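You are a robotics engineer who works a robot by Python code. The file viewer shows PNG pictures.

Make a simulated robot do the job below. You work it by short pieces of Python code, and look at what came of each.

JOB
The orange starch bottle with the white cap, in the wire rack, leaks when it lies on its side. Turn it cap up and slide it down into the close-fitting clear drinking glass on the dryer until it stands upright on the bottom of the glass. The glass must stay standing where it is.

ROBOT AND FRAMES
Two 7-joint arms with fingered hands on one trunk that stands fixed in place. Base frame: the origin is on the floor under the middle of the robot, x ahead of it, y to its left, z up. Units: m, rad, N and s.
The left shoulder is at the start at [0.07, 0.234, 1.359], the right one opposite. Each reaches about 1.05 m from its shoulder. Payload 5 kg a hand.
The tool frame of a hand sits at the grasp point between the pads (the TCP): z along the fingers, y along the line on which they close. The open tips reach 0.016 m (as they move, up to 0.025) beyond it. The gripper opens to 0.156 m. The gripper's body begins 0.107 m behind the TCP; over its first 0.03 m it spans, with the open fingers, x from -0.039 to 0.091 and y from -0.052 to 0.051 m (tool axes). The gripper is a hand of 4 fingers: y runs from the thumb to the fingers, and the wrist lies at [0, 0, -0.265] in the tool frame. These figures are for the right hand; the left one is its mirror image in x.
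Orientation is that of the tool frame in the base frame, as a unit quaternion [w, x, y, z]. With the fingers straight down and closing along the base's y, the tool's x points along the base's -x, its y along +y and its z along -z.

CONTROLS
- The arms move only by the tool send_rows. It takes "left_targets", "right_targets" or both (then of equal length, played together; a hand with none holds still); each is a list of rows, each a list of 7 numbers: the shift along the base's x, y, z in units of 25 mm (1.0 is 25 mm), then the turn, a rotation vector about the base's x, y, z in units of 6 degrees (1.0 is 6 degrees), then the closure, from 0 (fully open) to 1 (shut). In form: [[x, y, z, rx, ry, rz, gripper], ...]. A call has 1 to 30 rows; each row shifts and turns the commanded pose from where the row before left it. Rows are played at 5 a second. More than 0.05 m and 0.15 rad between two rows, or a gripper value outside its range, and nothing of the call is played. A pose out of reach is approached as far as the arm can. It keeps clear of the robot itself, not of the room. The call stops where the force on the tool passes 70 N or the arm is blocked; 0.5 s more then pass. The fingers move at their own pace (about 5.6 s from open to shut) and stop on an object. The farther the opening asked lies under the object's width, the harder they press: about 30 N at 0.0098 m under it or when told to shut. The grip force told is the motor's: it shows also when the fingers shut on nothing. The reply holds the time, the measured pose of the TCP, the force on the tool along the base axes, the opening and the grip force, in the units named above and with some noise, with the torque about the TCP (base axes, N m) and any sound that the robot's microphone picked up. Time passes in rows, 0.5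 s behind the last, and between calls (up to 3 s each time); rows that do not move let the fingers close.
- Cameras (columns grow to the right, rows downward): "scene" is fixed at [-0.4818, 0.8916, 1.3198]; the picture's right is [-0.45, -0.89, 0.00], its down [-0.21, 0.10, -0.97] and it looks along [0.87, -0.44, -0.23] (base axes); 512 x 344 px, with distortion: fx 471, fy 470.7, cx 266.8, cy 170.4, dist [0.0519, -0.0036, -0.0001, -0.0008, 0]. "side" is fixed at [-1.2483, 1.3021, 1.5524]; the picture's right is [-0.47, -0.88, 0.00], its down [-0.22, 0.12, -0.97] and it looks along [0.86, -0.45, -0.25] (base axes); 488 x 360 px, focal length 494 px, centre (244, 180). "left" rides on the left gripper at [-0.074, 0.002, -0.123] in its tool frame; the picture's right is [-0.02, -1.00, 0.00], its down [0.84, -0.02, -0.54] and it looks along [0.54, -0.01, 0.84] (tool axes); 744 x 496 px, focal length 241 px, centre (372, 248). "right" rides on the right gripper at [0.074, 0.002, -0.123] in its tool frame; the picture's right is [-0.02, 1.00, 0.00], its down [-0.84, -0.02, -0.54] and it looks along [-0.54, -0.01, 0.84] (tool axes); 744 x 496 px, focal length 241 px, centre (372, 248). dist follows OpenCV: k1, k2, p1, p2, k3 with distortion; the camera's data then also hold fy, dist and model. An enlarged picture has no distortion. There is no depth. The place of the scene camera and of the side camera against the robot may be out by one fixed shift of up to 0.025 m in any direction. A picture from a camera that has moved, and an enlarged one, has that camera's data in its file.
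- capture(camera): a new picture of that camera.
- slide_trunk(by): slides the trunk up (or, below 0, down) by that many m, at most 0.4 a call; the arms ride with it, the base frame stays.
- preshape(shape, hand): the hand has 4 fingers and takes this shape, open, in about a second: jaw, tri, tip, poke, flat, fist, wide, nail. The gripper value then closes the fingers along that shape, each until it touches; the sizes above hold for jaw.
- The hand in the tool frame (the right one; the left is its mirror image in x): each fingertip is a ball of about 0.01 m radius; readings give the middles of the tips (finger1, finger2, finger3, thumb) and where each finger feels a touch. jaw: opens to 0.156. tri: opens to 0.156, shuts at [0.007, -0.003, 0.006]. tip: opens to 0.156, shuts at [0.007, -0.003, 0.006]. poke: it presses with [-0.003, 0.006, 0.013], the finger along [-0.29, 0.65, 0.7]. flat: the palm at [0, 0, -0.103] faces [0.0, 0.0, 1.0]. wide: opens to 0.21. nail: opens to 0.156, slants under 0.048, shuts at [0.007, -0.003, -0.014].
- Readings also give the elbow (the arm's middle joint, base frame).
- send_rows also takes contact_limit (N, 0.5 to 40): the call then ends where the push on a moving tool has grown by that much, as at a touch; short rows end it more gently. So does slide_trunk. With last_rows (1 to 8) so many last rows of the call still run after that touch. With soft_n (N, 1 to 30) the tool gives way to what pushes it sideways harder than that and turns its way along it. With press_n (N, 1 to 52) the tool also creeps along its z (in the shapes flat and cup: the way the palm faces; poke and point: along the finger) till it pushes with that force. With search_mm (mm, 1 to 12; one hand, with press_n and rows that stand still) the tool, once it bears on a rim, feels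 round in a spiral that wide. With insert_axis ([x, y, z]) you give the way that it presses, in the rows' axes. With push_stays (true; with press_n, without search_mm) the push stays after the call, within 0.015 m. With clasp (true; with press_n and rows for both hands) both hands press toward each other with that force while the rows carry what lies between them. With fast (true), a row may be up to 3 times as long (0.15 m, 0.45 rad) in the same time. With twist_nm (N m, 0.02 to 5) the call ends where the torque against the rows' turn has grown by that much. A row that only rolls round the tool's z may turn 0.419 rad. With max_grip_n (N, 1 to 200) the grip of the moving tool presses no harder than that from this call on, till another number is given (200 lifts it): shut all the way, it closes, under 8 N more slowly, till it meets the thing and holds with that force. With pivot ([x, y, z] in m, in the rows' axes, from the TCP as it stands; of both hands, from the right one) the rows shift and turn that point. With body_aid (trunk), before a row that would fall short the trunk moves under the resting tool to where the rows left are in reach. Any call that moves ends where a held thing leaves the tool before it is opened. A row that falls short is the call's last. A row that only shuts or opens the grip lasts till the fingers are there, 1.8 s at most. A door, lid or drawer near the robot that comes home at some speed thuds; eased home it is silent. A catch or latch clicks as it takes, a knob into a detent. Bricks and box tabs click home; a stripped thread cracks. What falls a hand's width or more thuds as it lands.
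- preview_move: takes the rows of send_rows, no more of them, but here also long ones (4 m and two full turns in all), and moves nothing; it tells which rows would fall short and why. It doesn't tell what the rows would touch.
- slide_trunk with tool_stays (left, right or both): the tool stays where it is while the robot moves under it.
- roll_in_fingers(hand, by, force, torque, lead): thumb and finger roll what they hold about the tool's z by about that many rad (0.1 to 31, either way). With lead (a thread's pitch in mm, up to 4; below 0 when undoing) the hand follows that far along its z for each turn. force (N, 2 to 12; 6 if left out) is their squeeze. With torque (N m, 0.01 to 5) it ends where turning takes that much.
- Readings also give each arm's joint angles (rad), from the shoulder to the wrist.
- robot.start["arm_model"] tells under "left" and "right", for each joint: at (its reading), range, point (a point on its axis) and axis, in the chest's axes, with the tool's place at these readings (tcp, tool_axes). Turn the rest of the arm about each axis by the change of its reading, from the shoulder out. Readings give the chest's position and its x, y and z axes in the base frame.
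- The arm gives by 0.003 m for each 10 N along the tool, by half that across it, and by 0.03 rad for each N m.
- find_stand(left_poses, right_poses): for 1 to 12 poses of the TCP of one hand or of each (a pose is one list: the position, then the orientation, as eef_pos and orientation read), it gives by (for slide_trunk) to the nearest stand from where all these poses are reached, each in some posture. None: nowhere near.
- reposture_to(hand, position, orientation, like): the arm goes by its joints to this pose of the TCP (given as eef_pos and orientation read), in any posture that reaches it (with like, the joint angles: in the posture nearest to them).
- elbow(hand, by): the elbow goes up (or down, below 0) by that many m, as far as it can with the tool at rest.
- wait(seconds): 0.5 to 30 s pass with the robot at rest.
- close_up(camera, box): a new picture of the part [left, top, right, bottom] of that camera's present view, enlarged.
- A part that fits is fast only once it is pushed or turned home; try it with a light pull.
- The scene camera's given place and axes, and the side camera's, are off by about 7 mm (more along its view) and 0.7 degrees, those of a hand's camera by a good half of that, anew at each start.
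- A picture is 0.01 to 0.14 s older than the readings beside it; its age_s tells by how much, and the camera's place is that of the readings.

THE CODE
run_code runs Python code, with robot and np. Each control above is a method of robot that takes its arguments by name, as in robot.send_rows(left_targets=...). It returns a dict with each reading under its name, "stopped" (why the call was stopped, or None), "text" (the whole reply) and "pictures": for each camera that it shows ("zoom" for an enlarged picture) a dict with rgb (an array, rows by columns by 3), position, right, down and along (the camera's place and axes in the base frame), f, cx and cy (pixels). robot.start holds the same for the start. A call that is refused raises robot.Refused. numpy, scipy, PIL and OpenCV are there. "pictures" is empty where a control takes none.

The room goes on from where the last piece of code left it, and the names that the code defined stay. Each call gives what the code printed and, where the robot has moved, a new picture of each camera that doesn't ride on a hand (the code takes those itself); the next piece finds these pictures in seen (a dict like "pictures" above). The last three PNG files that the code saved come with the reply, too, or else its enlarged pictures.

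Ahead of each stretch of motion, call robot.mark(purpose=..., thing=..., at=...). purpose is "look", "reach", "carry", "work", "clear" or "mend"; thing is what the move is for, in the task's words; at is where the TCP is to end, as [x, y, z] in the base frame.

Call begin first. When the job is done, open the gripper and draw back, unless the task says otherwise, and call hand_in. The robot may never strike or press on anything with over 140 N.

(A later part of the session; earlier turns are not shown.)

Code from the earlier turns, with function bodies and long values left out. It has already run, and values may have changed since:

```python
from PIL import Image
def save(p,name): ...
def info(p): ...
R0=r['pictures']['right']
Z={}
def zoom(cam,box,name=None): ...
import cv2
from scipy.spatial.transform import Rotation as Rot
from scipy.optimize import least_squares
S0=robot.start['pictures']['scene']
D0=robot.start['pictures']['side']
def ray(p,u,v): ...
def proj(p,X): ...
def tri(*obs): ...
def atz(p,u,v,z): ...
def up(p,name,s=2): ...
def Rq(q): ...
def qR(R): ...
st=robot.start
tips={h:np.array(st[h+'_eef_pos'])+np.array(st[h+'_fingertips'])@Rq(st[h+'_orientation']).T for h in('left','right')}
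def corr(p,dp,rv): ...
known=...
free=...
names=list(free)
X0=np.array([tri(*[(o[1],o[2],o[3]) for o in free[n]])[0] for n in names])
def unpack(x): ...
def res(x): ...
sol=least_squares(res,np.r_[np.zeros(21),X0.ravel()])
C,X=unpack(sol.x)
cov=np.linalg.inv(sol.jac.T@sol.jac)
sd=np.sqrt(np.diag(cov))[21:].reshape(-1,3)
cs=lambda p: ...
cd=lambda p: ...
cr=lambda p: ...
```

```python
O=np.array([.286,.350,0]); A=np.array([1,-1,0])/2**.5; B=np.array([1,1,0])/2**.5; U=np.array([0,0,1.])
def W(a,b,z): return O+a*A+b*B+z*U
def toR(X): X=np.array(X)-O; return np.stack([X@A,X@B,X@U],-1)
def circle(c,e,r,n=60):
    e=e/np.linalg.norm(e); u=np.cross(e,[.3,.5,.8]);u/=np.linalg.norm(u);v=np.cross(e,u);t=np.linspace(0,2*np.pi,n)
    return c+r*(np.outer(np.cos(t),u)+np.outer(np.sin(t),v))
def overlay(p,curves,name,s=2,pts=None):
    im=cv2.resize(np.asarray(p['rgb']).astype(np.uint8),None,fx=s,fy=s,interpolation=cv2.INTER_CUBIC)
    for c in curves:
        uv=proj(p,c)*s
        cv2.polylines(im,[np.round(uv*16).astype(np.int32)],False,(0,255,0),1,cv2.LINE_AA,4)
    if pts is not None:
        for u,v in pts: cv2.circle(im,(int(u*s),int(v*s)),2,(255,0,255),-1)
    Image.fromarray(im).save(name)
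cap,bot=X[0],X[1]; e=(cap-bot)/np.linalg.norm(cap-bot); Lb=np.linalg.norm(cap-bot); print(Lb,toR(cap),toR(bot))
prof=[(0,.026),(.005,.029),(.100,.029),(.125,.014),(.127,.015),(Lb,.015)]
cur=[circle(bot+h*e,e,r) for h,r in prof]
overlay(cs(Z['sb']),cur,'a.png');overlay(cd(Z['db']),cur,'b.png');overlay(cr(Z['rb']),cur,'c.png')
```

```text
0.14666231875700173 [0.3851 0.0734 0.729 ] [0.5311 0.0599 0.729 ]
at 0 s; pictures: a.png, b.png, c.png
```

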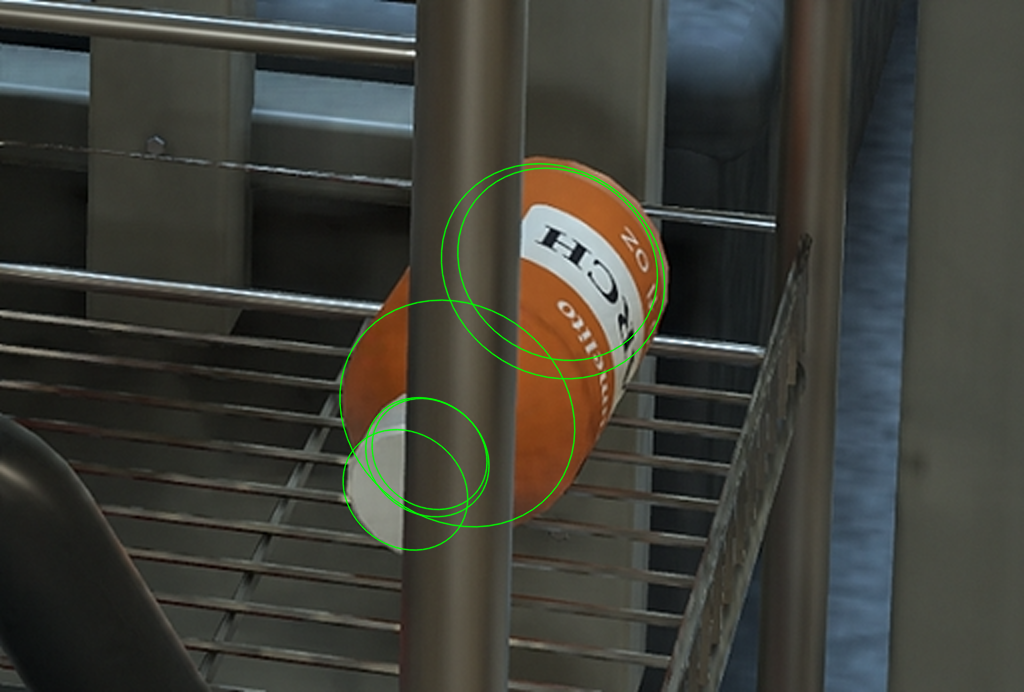

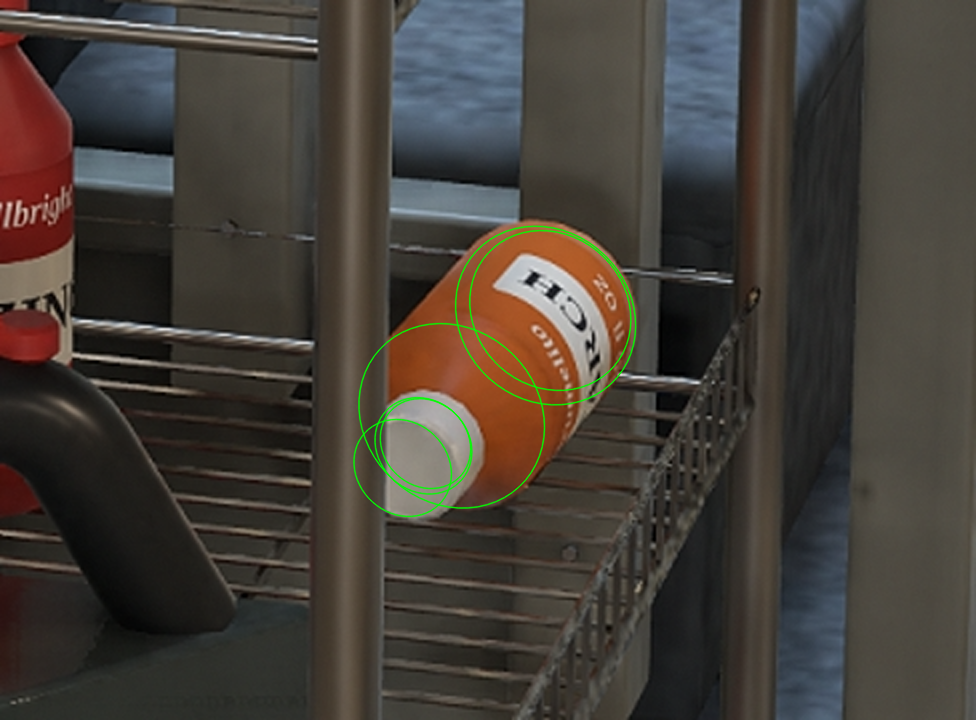

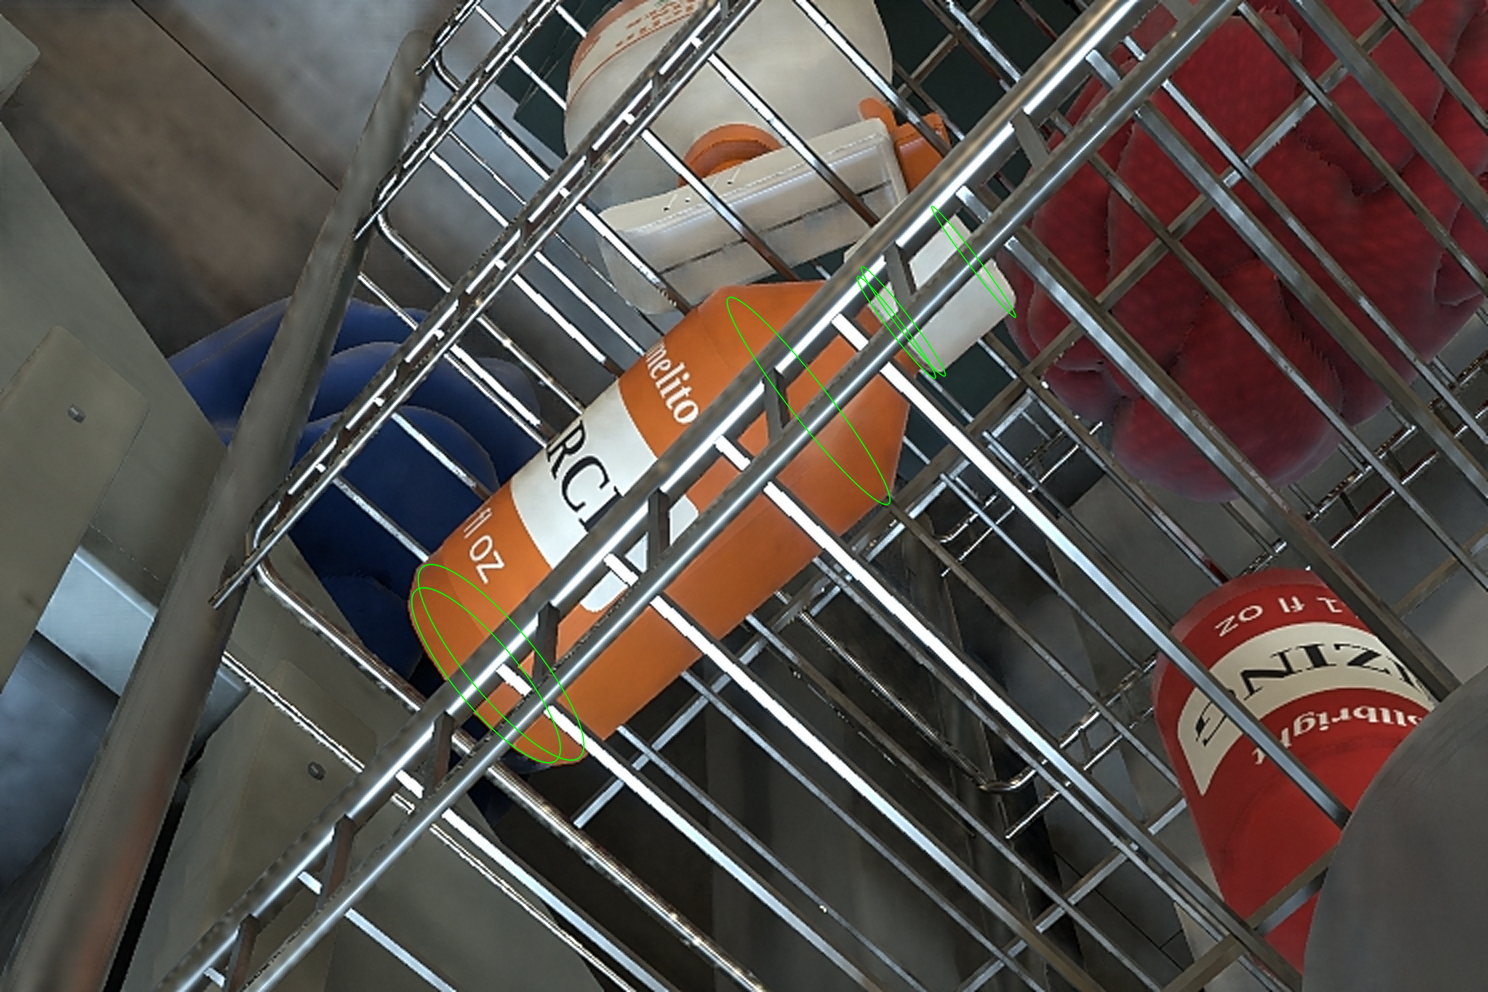

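```python
def dcurve(p,c,pts):
    uv=proj(p,c); pts=np.array(pts,float)
    a=uv[:-1];b=uv[1:];ab=b-a
    t=np.clip(((pts[:,None]-a)*ab).sum(-1)/(ab*ab).sum(-1),0,1)
    d=np.linalg.norm(pts[:,None]-(a+t[...,None]*ab),axis=-1)
    return d.min(1)
gobs=[(cs(Z['sg']),'rim',[(153,88),(355,68),(270,49),(240,105),(190,103),(320,91),(200,59),(330,53)]),
(cs(Z['sg']),'bot',[(184,296),(358,272),(255,316),(210,311),(320,303),(345,291)]),
(cd(Z['dg']),'rim',[(159,113),(317,104),(240,87),(225,130),(180,126),(290,121),(190,93)]),
(cd(Z['dg']),'bot',[(178,284),(314,276),(240,299),(200,296),(290,291)]),
(cr(Z['rg']),'bot',[(428,285),(440,238),(470,192),(505,156),(436,312)])]
def gres(x):
    r=[]
    for p,k,pts in gobs:
        c=circle(np.array([x[0],x[1],x[2] if k=='rim' else x[3]]),U,x[4] if k=='rim' else x[5],200)
        r.append(dcurve(p,c,pts))
    return np.concatenate(r)
g=least_squares(gres,[.65,.72,1.007,.916,.04,.036],x_scale=.001); G=g.x; print(G,gres(G))
cur=[circle(np.array([G[0],G[1],G[2]]),U,G[4]),circle(np.array([G[0],G[1],G[3]]),U,G[5]),circle(np.array([G[0],G[1],G[3]+.012]),U,G[5]-.003)]
overlay(cs(Z['sg']),cur,'a.png');overlay(cd(Z['dg']),cur,'b.png');overlay(cr(Z['rg']),cur,'c.png',1)
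```

```text
[0.6538 0.7213 1.0068 0.9133 0.04   0.0352] [2.6335 2.4823 0.2738 0.7934 0.6902 0.6809 0.0403 1.2453 2.7843 0.6199 3.5967 4.6013 5.6541 6.2161 1.8531 2.0875 0.5383 0.2903 0.509  1.7155 1.6654
 2.1185 2.6347 4.7817 3.7632 5.7106 0.814  3.8298 6.8419 8.0981 5.4163]
at 0 s; pictures: a.png, b.png, c.png
```

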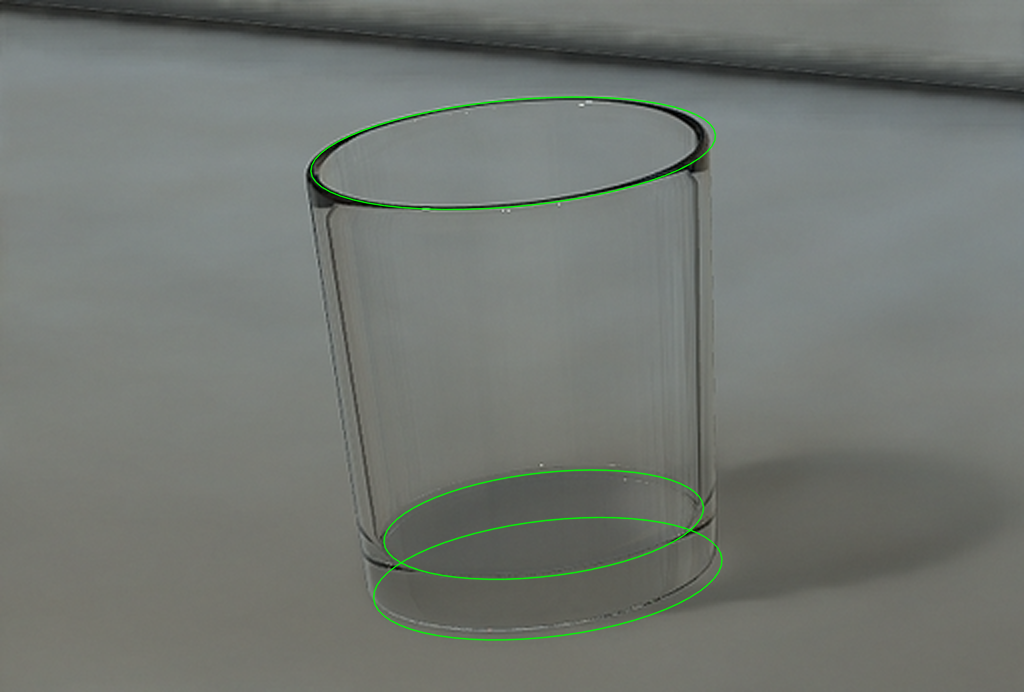

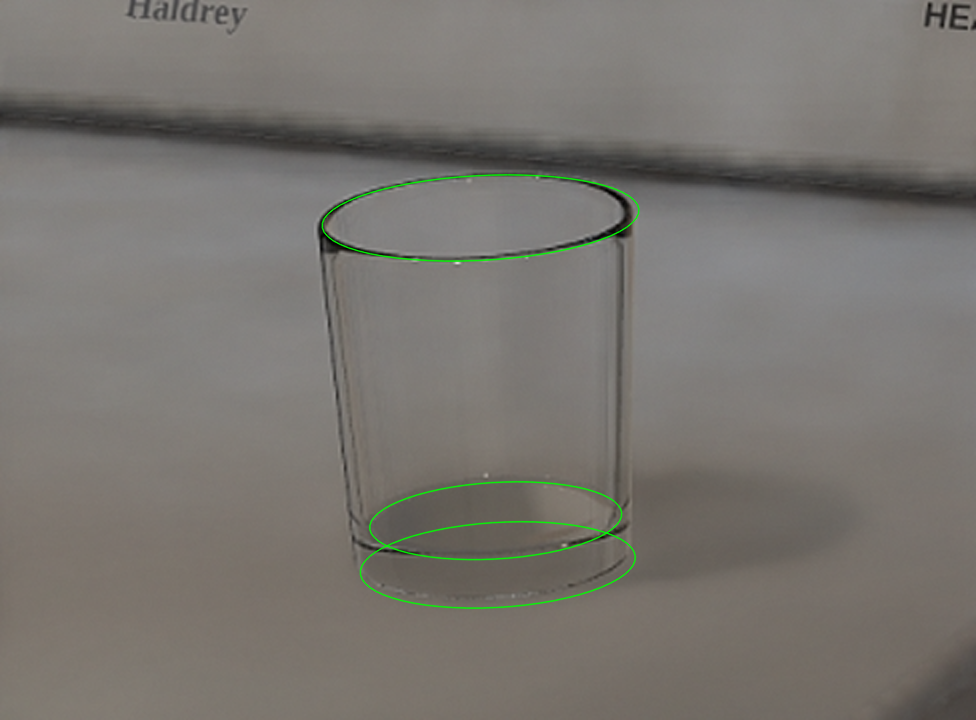

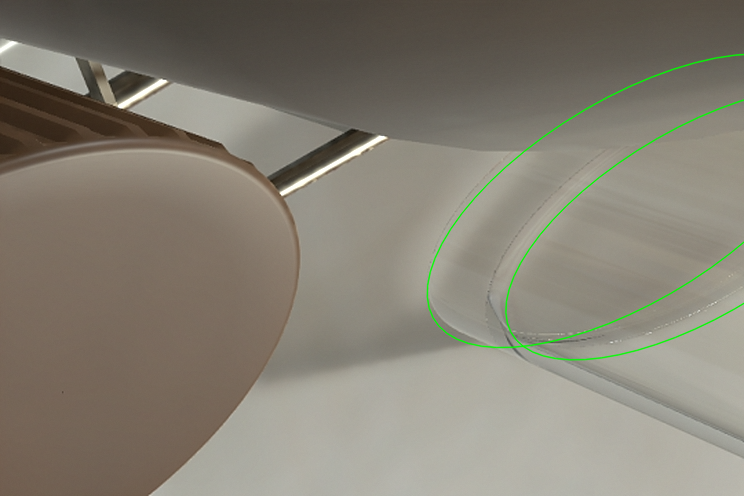

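```python
AM=robot.start['arm_model']
def fk(h,q,chest=(0,0,1.3593)):
    m=AM[h]; R=np.eye(3); t=np.zeros(3); pts=[];axs=[];Rs=[]
    for i in range(7):
        p=np.array(m['point'][i]);a=np.array(m['axis'][i]);a=a/np.linalg.norm(a)
        pts.append(R@p+t);axs.append(R@a)
        Ri=Rot.from_rotvec(a*(q[i]-m['at'][i])).as_matrix()
        t=R@(p-Ri@p)+t; R=R@Ri; Rs.append(R)
    c=np.array(chest)
    return R@np.array(m['tcp'])+t+c, R@np.array(m['tool_axes']).T, np.array(pts)+c, np.array(axs)
q0=np.array(st['left_joint angles']); P,R,pts,axs=fk('left',q0); print(P,R,pts)
Z['dw']=zoom('side',[225,35,345,135])
Pr,Rr,ptsr,axsr=fk('right',st['right_joint angles'])
overlay(cd(Z['dw']),[np.vstack([pts,P]),circle(pts[5],axs[5],.04),np.array([pts[5]-.05*axs[5],pts[5]+.05*axs[5]]),np.vstack([ptsr,Pr])],'a.png',3)
Z['sw']=zoom('scene',[230,0,470,150])
overlay(cs(Z['sw']),[np.vstack([pts[4:],P]),circle(pts[5],axs[5],.04),np.array([pts[5]-.05*axs[5],pts[5]+.05*axs[5]]),np.vstack([ptsr[3:],Pr]),circle(ptsr[5],axsr[5],.04)],'b.png',3)
```

```text
[0.3255 0.4237 1.1781] [[-1.      0.001   0.0017]
 [ 0.001   1.     -0.0004]
 [-0.0017 -0.0004 -1.    ]] [[ 0.0699  0.1568  1.3594]
 [ 0.0699  0.2334  1.3594]
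 [ 0.0155  0.3101  1.407 ]
 [-0.0838  0.5066  1.5216]
 [ 0.0537  0.5216  1.5055]
 [ 0.3251  0.4237  1.4427]
 [ 0.3252  0.4237  1.3877]]
side [225, 35, 345, 135] (360, 488, 3) {'position': [-1.2483, 1.3021, 1.5524], 'right': [-0.4659, -0.8848, 0.0], 'down': [-0.2208, 0.1162, -0.9684], 'along': [0.8569, -0.4512, -0.2495], 'f': 1780.4, 'cx': 96.4, 'cy': 522.0, 'age_s': 0.111}
scene [230, 0, 470, 150] (346, 512, 3) {'position': [-0.4818, 0.8916, 1.3198], 'right': [-0.4506, -0.8927, 0.0], 'down': [-0.2079, 0.1049, -0.9725], 'along': [0.8682, -0.4382, -0.2329], 'f': 1012.0, 'cx': 79.0, 'cy': 376.3, 'age_s': 0.079}
at 0 s; pictures: a.png, b.png
```

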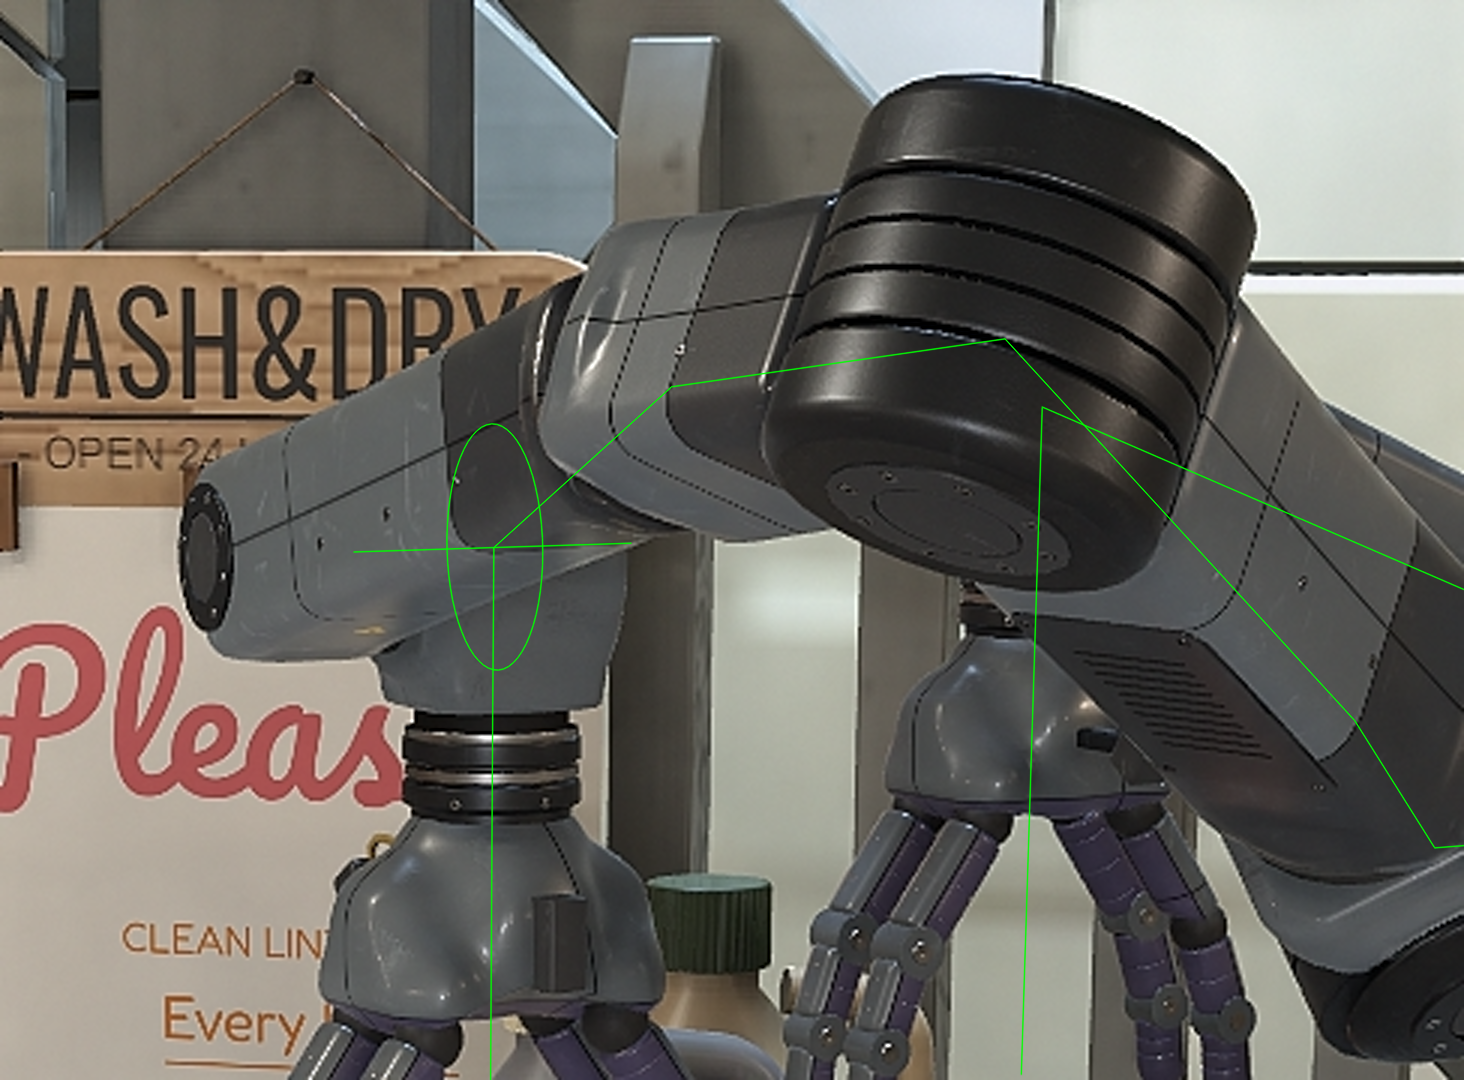

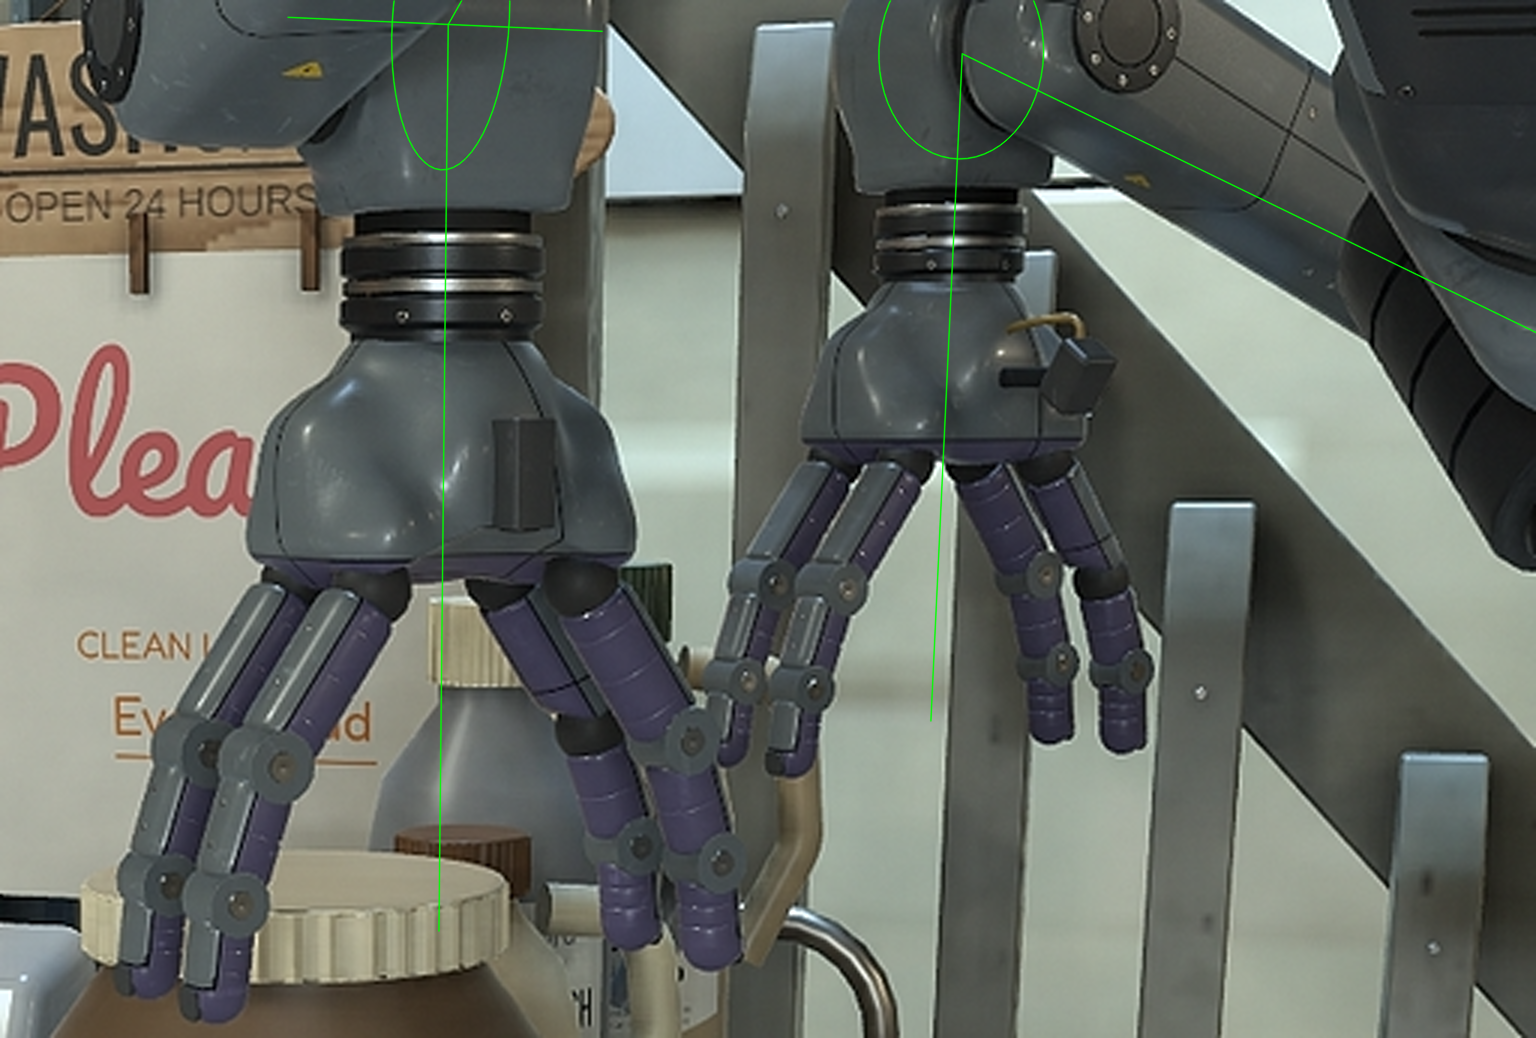

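```python
Z['ri']=zoom('right',[420,50,600,170])
# iron model (capsules in rack coords)
ironcaps=[((.187,.133,.803),(.148,.245,.800),.017),((.187,.133,.803),(.200,.098,.745),.017),((.187,.133,.82),(.187,.133,.826),.009),
((.09,.255,.81),(.185,.292,.81),.012),((.09,.255,.77),(.185,.292,.77),.012),
((.212,.082,.72),(.215,.17,.72),.022),((.215,.17,.72),(.175,.28,.72),.022),((.212,.082,.72),(.15,.14,.72),.022),((.15,.14,.72),(.10,.25,.72),.022),((.212,.082,.72),(.14,.26,.72),.022)]
cur=[np.array([W(*a),W(*b)]) for a,b,r in ironcaps]
rack=[np.array([W(0,0,z),W(.56,0,z),W(.56,.325,z),W(0,.325,z),W(0,0,z)]) for z in(.697,.729,.982,1.014)]
overlay(cr(Z['ri']),cur+rack,'a.png',2);overlay(cd(Z['dm']),cur+rack+[np.array([W(.411,.213,.699),W(.411,.213,.87)])],'b.png',3)
```

```text
right [420, 50, 600, 170] (496, 744, 3) {'position': [0.4585, 0.0625, 1.3308], 'right': [0.0245, 0.9997, -0.0012], 'down': [0.8376, -0.0198, 0.5459], 'along': [0.5456, -0.0145, -0.8379], 'f': 997.5, 'cx': -198.4, 'cy': 818.4, 'age_s': 0.087}
at 0 s; pictures: a.png, b.png
```

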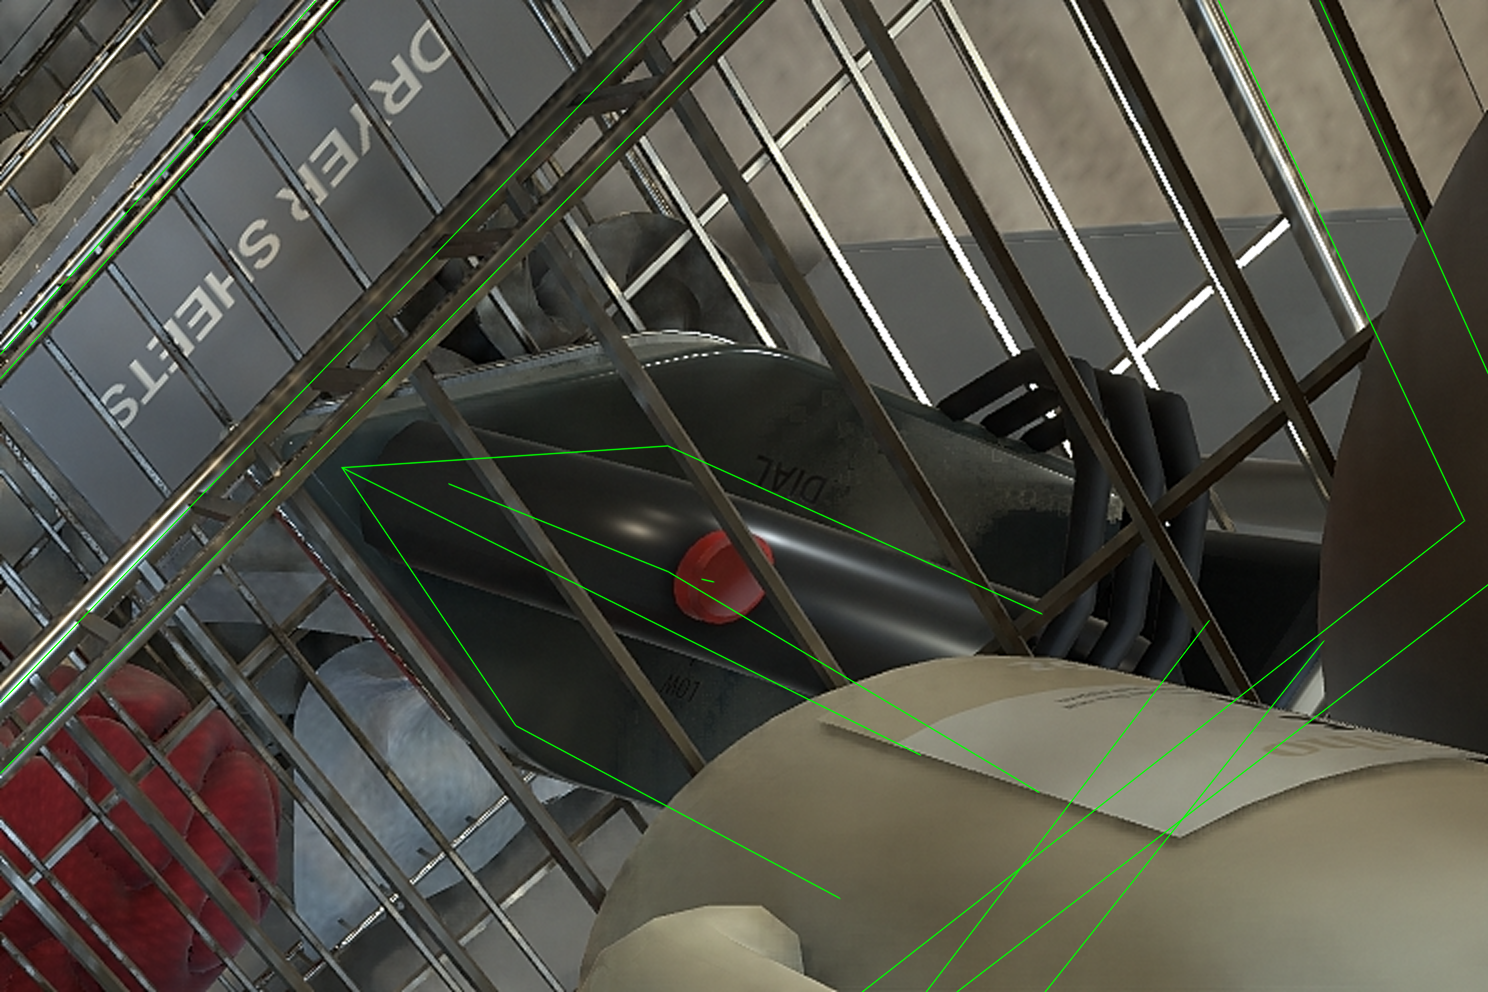

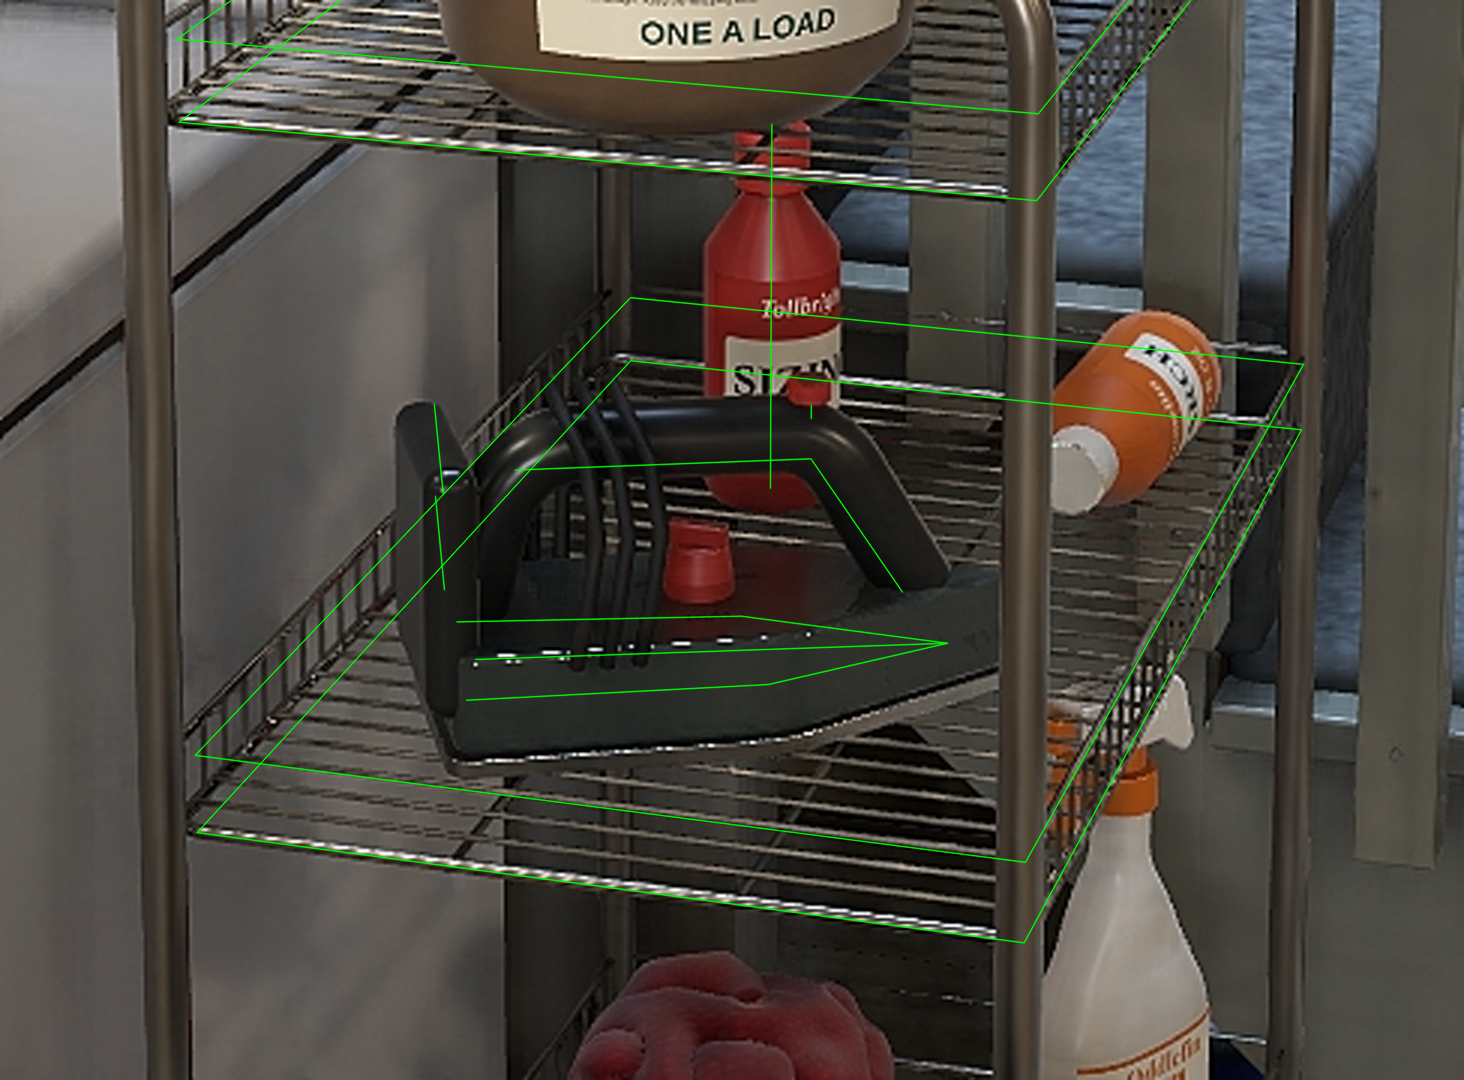

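```python
ironcaps=[((.187,.133,.813),(.148,.245,.811),.018),((.187,.128,.812),(.203,.09,.752),.018),((.187,.133,.825),(.187,.133,.831),.010),
((.09,.255,.81),(.185,.292,.81),.014),((.09,.255,.77),(.185,.292,.77),.014),
((.215,.072,.725),(.215,.17,.725),.023),((.215,.17,.725),(.175,.28,.725),.023),((.215,.072,.725),(.15,.14,.725),.023),((.15,.14,.725),(.10,.25,.725),.023)]
caps=[('iron',)+c for c in ironcaps]+[('red',(.411,.213,.72),(.411,.213,.85),.031),
('postN',(-.004,-.002,0),(-.004,-.002,1.07),.011),('postF',(.564,-.002,0),(.564,-.002,1.07),.011),('hoop',(-.004,0.02,1.095),(-.004,.32,1.095),.012),('hoopF',(.564,0.02,1.095),(.564,.32,1.095),.012),
('postB',(-.004,.335,0),(-.004,.335,1.08),.011)]
boxes=[('top',(0,-.003,.977),(.56,.33,1.017)),('mid',(0,-.003,.69),(.56,.33,.699)),('rail',(0,-.003,.69),(.56,.002,.7315)),('low',(0,-.003,0),(.56,.33,.69)),
('jar',(.0,.03,1.0),(.2,.22,1.18)),('jugs',(.2,.03,1.0),(.56,.33,1.27)),('dryer',(-.18,.36,0),(.6,1.8,.915)),('panel',(.33,.36,0),(.6,1.8,1.1)),
('bal',(.622,-.2,0),(.7,.4,1.45)),('bal2',(.622,-.42,0),(.7,-.2,1.19)),('bin',(-.45,-.13,0),(-.08,.25,.68))]
def envdist(Pw,r):
    Pr=toR(Pw); out={}
    for n,a,b,rr in caps:
        a=np.array(a);b=np.array(b);t=np.clip((Pr-a)@(b-a)/((b-a)@(b-a)),0,1)
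        d=np.linalg.norm(Pr-a-t[:,None]*(b-a),axis=1)-rr-r
        out[n]=np.minimum(out.get(n,9),d)
    for n,lo,hi in boxes:
        lo=np.array(lo);hi=np.array(hi);q=np.abs(Pr-(lo+hi)/2)-(hi-lo)/2
        out[n]=np.linalg.norm(np.maximum(q,0),axis=1)+np.minimum(q.max(1),0)-r
    return out
def seg(a,b,r0,r1,n,name):
    t=np.linspace(0,1,n); return [(np.array(a)*(1-s)+np.array(b)*s,r0*(1-s)+r1*s,name) for s in t]
def handsph(h,w):
    ty=w/2+.01; s=(ty-.01)/.078; tz=.006+.036*s*(1-s)
    my=.047+.025*s; dy=.028+.056*s+.02*s*(1-s)
    S=[]
    for sx in(-1,1):
        for sy in(-1,1):
            x=.022*sx
            S+=seg((x,sy*.037,-.113),(x,sy*my,-.056),.014,.014,4,'finger')+seg((x,sy*my,-.056),(x,sy*dy,tz-.026),.012,.0125,4,'finger')[1:]+seg((x,sy*dy,tz-.026),(x,sy*ty,tz),.011,.0105,3,'tip')[1:]
            S+=[(np.array([sx*.02,sy*.032,-.127]),.026,'palm')]
    S+=[(np.array([0,0,-.15]),.04,'palm'),(np.array([0,0,-.19]),.033,'palm'),(np.array([-.076 if h=='left' else .076,0,-.13]),.022,'cam')]
    return S
def armsph(h,q,cz):
    P,R,p,ax=fk(h,q,(0,0,cz))
    f=-ax[4] if (p[5]-p[4])@ax[4]<0 else ax[4]
    end=p[4]+f*((p[5]-p[4])@f)
    S=seg(p[4],end,.057,.044,8,'fore')+seg(p[3],p[4],.06,.06,3,'fore0')+seg(p[3]-.03*ax[3],p[3]+.03*ax[3],.068,.068,2,'elbow')+seg(p[1],p[3],.07,.065,6,'upper')
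    S+=[(p[5],.055,'wrist'),(p[5]+.03*R[:,2],.047,'wrist')]
    return P,R,S
def clear(h,q,cz,w,extra=None,skip=()):
    P,R,S=armsph(h,q,cz)
    S=S+[(P+R@c,r,n) for c,r,n in handsph(h,w)+(extra or [])]
    S=[s for s in S if s[2] not in skip]
    d=envdist(np.array([s[0] for s in S]),np.array([s[1] for s in S]))
    nm=np.array([s[2] for s in S]); out=[]
    for k,v in d.items():
        for n in set(nm): out.append((round(float(v[nm==n].min()),4),str(n),k))
    return sorted(out)
def ik(h,P,R,q,cz,it=60,null=None):
    q=np.array(q,float); rg=np.array(AM[h]['range'])
    for i in range(it):
        p,r,pts,ax=fk(h,q,(0,0,cz))
        err=np.r_[P-p,.3*Rot.from_matrix(R@r.T).as_rotvec()]
        if np.linalg.norm(err)<2e-4: return q,True
        J=np.vstack([np.cross(ax,p-pts).T,.3*ax.T])
        dq=J.T@np.linalg.solve(J@J.T+1e-4*np.eye(6),err); dq*=min(1,.4/np.abs(dq).max())
        q=np.clip(q+dq,rg[:,0]+.03,rg[:,1]-.03)
    return q,False
def graspR(th,ph,psi,camup=True,h='left'):
    th,ph,psi=np.radians([th,ph,psi])
    ax=Rot.from_rotvec(U*psi).apply(-e); bb=np.cross(U,ax)
    rad=-np.cos(ph)*U+np.sin(ph)*bb
    z=np.cos(th)*ax+np.sin(th)*rad; xup=np.sin(th)*ax-np.cos(th)*rad
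    x=-xup if (camup==(h=='left')) else xup
    return np.stack([x,np.cross(z,x),z],1),xup
rng=np.random.default_rng(0)
def sols(h,P,R,cz,n=40):
    rg=np.array(AM[h]['range']); out=[]
    for i in range(n):
        q,ok=ik(h,P,R,rng.uniform(rg[:,0],rg[:,1]),cz,40)
        if ok: out.append(q)
    return out
import time;t0=time.time()
for cz in(1.3593,1.15):
  for th,ph,psi in[(40,10,5),(45,10,5),(45,15,15),(50,15,20),(55,15,30)]:
    R,xup=graspR(th,ph,psi); P=bot+.10*e-.014*R[:,2]
    L=[(clear('left',q,cz,.072,skip=('finger','tip'))[:2],q) for q in sols('left',P,R,cz,60)]
    print(cz,th,ph,psi,[c for c in clear('left',L[0][1],cz,.072) if c[1] in('finger','tip')][:3])
    for sg in(1,-1):
        M=[l for l in L if l[1][5]*sg>0]
        if M:
            b=max(M,key=lambda l:l[0][0][0]); print('   ',b[0],np.round(b[1],2),toR(fk('left',b[1],(0,0,cz))[2][3]))
print(time.time()-t0)
```

```text
1.3593 40 10 5 [(-0.0057, 'tip', 'mid'), (-0.0043, 'finger', 'rail'), (0.0033, 'tip', 'low')]
    [(-0.0161, 'fore', 'postN'), (0.014, 'fore', 'iron')] [-0.09  0.29 -0.21  1.4  -2.13  0.57 -2.78] [-0.1351 -0.168   1.0191]
    [(-0.0111, 'fore', 'top'), (0.0166, 'wrist', 'top')] [-0.15 -0.06 -0.1   1.64  0.53 -0.79  0.52] [-0.0683 -0.2677  1.008 ]
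1.3593 45 10 5 [(-0.0049, 'finger', 'rail'), (-0.0045, 'tip', 'mid'), (0.0045, 'tip', 'low')]
    [(-0.0011, 'wrist', 'top'), (0.0219, 'wrist', 'jugs')] [-0.12 -0.04  0.1   1.47 -2.47  0.82 -2.88] [-0.0696 -0.2507  1.0068]
    [(-0.001, 'wrist', 'top'), (0.0085, 'fore', 'top')] [-0.04  0.39 -0.54  1.65  0.42 -0.62  1.18] [-0.1447 -0.1416  1.0274]
1.3593 45 15 15 [(-0.0118, 'finger', 'rail'), (-0.0081, 'tip', 'mid'), (0.0009, 'tip', 'low')]
    [(0.0038, 'wrist', 'top'), (0.0369, 'fore', 'top')] [-0.2  -0.13  0.09  1.55 -2.7   0.65 -2.7 ] [-0.0666 -0.2906  1.0109]
    [(0.0038, 'wrist', 'top'), (0.0268, 'fore', 'top')] [-0.21 -0.22 -0.12  1.64  0.06 -0.68  0.79] [-0.0392 -0.3201  1.0183]
1.3593 50 15 20 [(-0.014, 'finger', 'rail'), (-0.0067, 'tip', 'mid'), (0.0023, 'tip', 'low')]
    [(-0.0053, 'wrist', 'top'), (0.0332, 'wrist', 'jugs')] [-0.19 -0.37 -0.07  1.6  -0.2  -0.72  0.91] [ 0.0013 -0.3468  1.0323]
1.3593 55 15 30 [(-0.0124, 'finger', 'rail'), (-0.0053, 'tip', 'mid'), (0.0006, 'tip', 'rail')]
    [(-0.0611, 'fore', 'jugs'), (-0.0513, 'fore0', 'jar')] [ 1.42  0.39 -2.28  1.53 -2.66  0.81 -0.08] [0.0818 0.0748 1.2867]
    [(0.0006, 'wrist', 'top'), (0.0407, 'wrist', 'jugs')] [-0.16 -0.37 -0.14  1.52 -0.52 -0.78  1.35] [ 0.0095 -0.3416  1.0325]
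1.15 40 10 5 [(-0.0057, 'tip', 'mid'), (-0.0043, 'finger', 'rail'), (0.0033, 'tip', 'low')]
    [(0.0166, 'wrist', 'top'), (0.0176, 'fore', 'iron')] [-0.11 -0.37  0.29  1.97 -2.69  1.3  -2.89] [ 0.0095 -0.3232  0.8178]
    [(0.0166, 'wrist', 'top'), (0.0194, 'fore', 'top')] [-0.12  0.3  -0.3   2.12  0.46 -1.03  1.11] [-0.1449 -0.1745  0.8105]
1.15 45 10 5 [(-0.005, 'finger', 'rail'), (-0.0045, 'tip', 'mid'), (0.0045, 'tip', 'low')]
    [(-0.0011, 'wrist', 'top'), (0.0219, 'wrist', 'jugs')] [-0.08 -0.37  0.26  1.99 -2.81  1.35 -2.82] [ 0.0169 -0.317   0.818 ]
    [(-0.0153, 'fore', 'postN'), (-0.0078, 'fore0', 'postN')] [ 0.02  0.58 -0.49  2.12  0.46 -1.01  1.42] [-0.1733 -0.0844  0.8481]
1.15 45 15 15 [(-0.0118, 'finger', 'rail'), (-0.0081, 'tip', 'mid'), (0.0009, 'tip', 'low')]
    [(-0.0406, 'fore', 'postN'), (-0.0191, 'fore0', 'postN')] [-0.01  0.5  -0.27  2.04 -2.72  1.03 -1.83] [-0.1646 -0.0998  0.8382]
    [(0.0038, 'wrist', 'top'), (0.0371, 'wrist', 'jugs')] [-0.19 -0.14 -0.27  2.1  -0.04 -1.14  1.01] [-0.0528 -0.2998  0.8036]
1.15 50 15 20 [(-0.014, 'finger', 'rail'), (-0.0067, 'tip', 'mid'), (0.0023, 'tip', 'low')]
    [(-0.0311, 'fore', 'top'), (-0.022, 'fore0', 'postN')] [ 0.43  0.82 -0.75  2.02 -2.69  1.1  -1.28] [-0.1507  0.0277  0.9288]
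    [(-0.0053, 'wrist', 'top'), (0.0332, 'wrist', 'jugs')] [-0.14 -0.15 -0.33  2.06 -0.21 -1.22  1.18] [-0.0383 -0.2934  0.8035]
1.15 55 15 30 [(-0.0124, 'finger', 'rail'), (-0.0053, 'tip', 'mid'), (0.0006, 'tip', 'rail')]
    [(-0.0703, 'fore0', 'top'), (-0.0673, 'fore', 'top')] [ 0.92  0.84 -1.24  1.96 -2.62  1.26 -0.86] [-0.0901  0.0844  1.0018]
    [(0.0006, 'wrist', 'top'), (0.0407, 'wrist', 'jugs')] [-0.12 -0.37 -0.32  1.96 -0.51 -1.27  1.27] [ 0.0205 -0.338   0.8249]
4.906986713409424
at 0 s; pictures: none, as the robot has not moved
```

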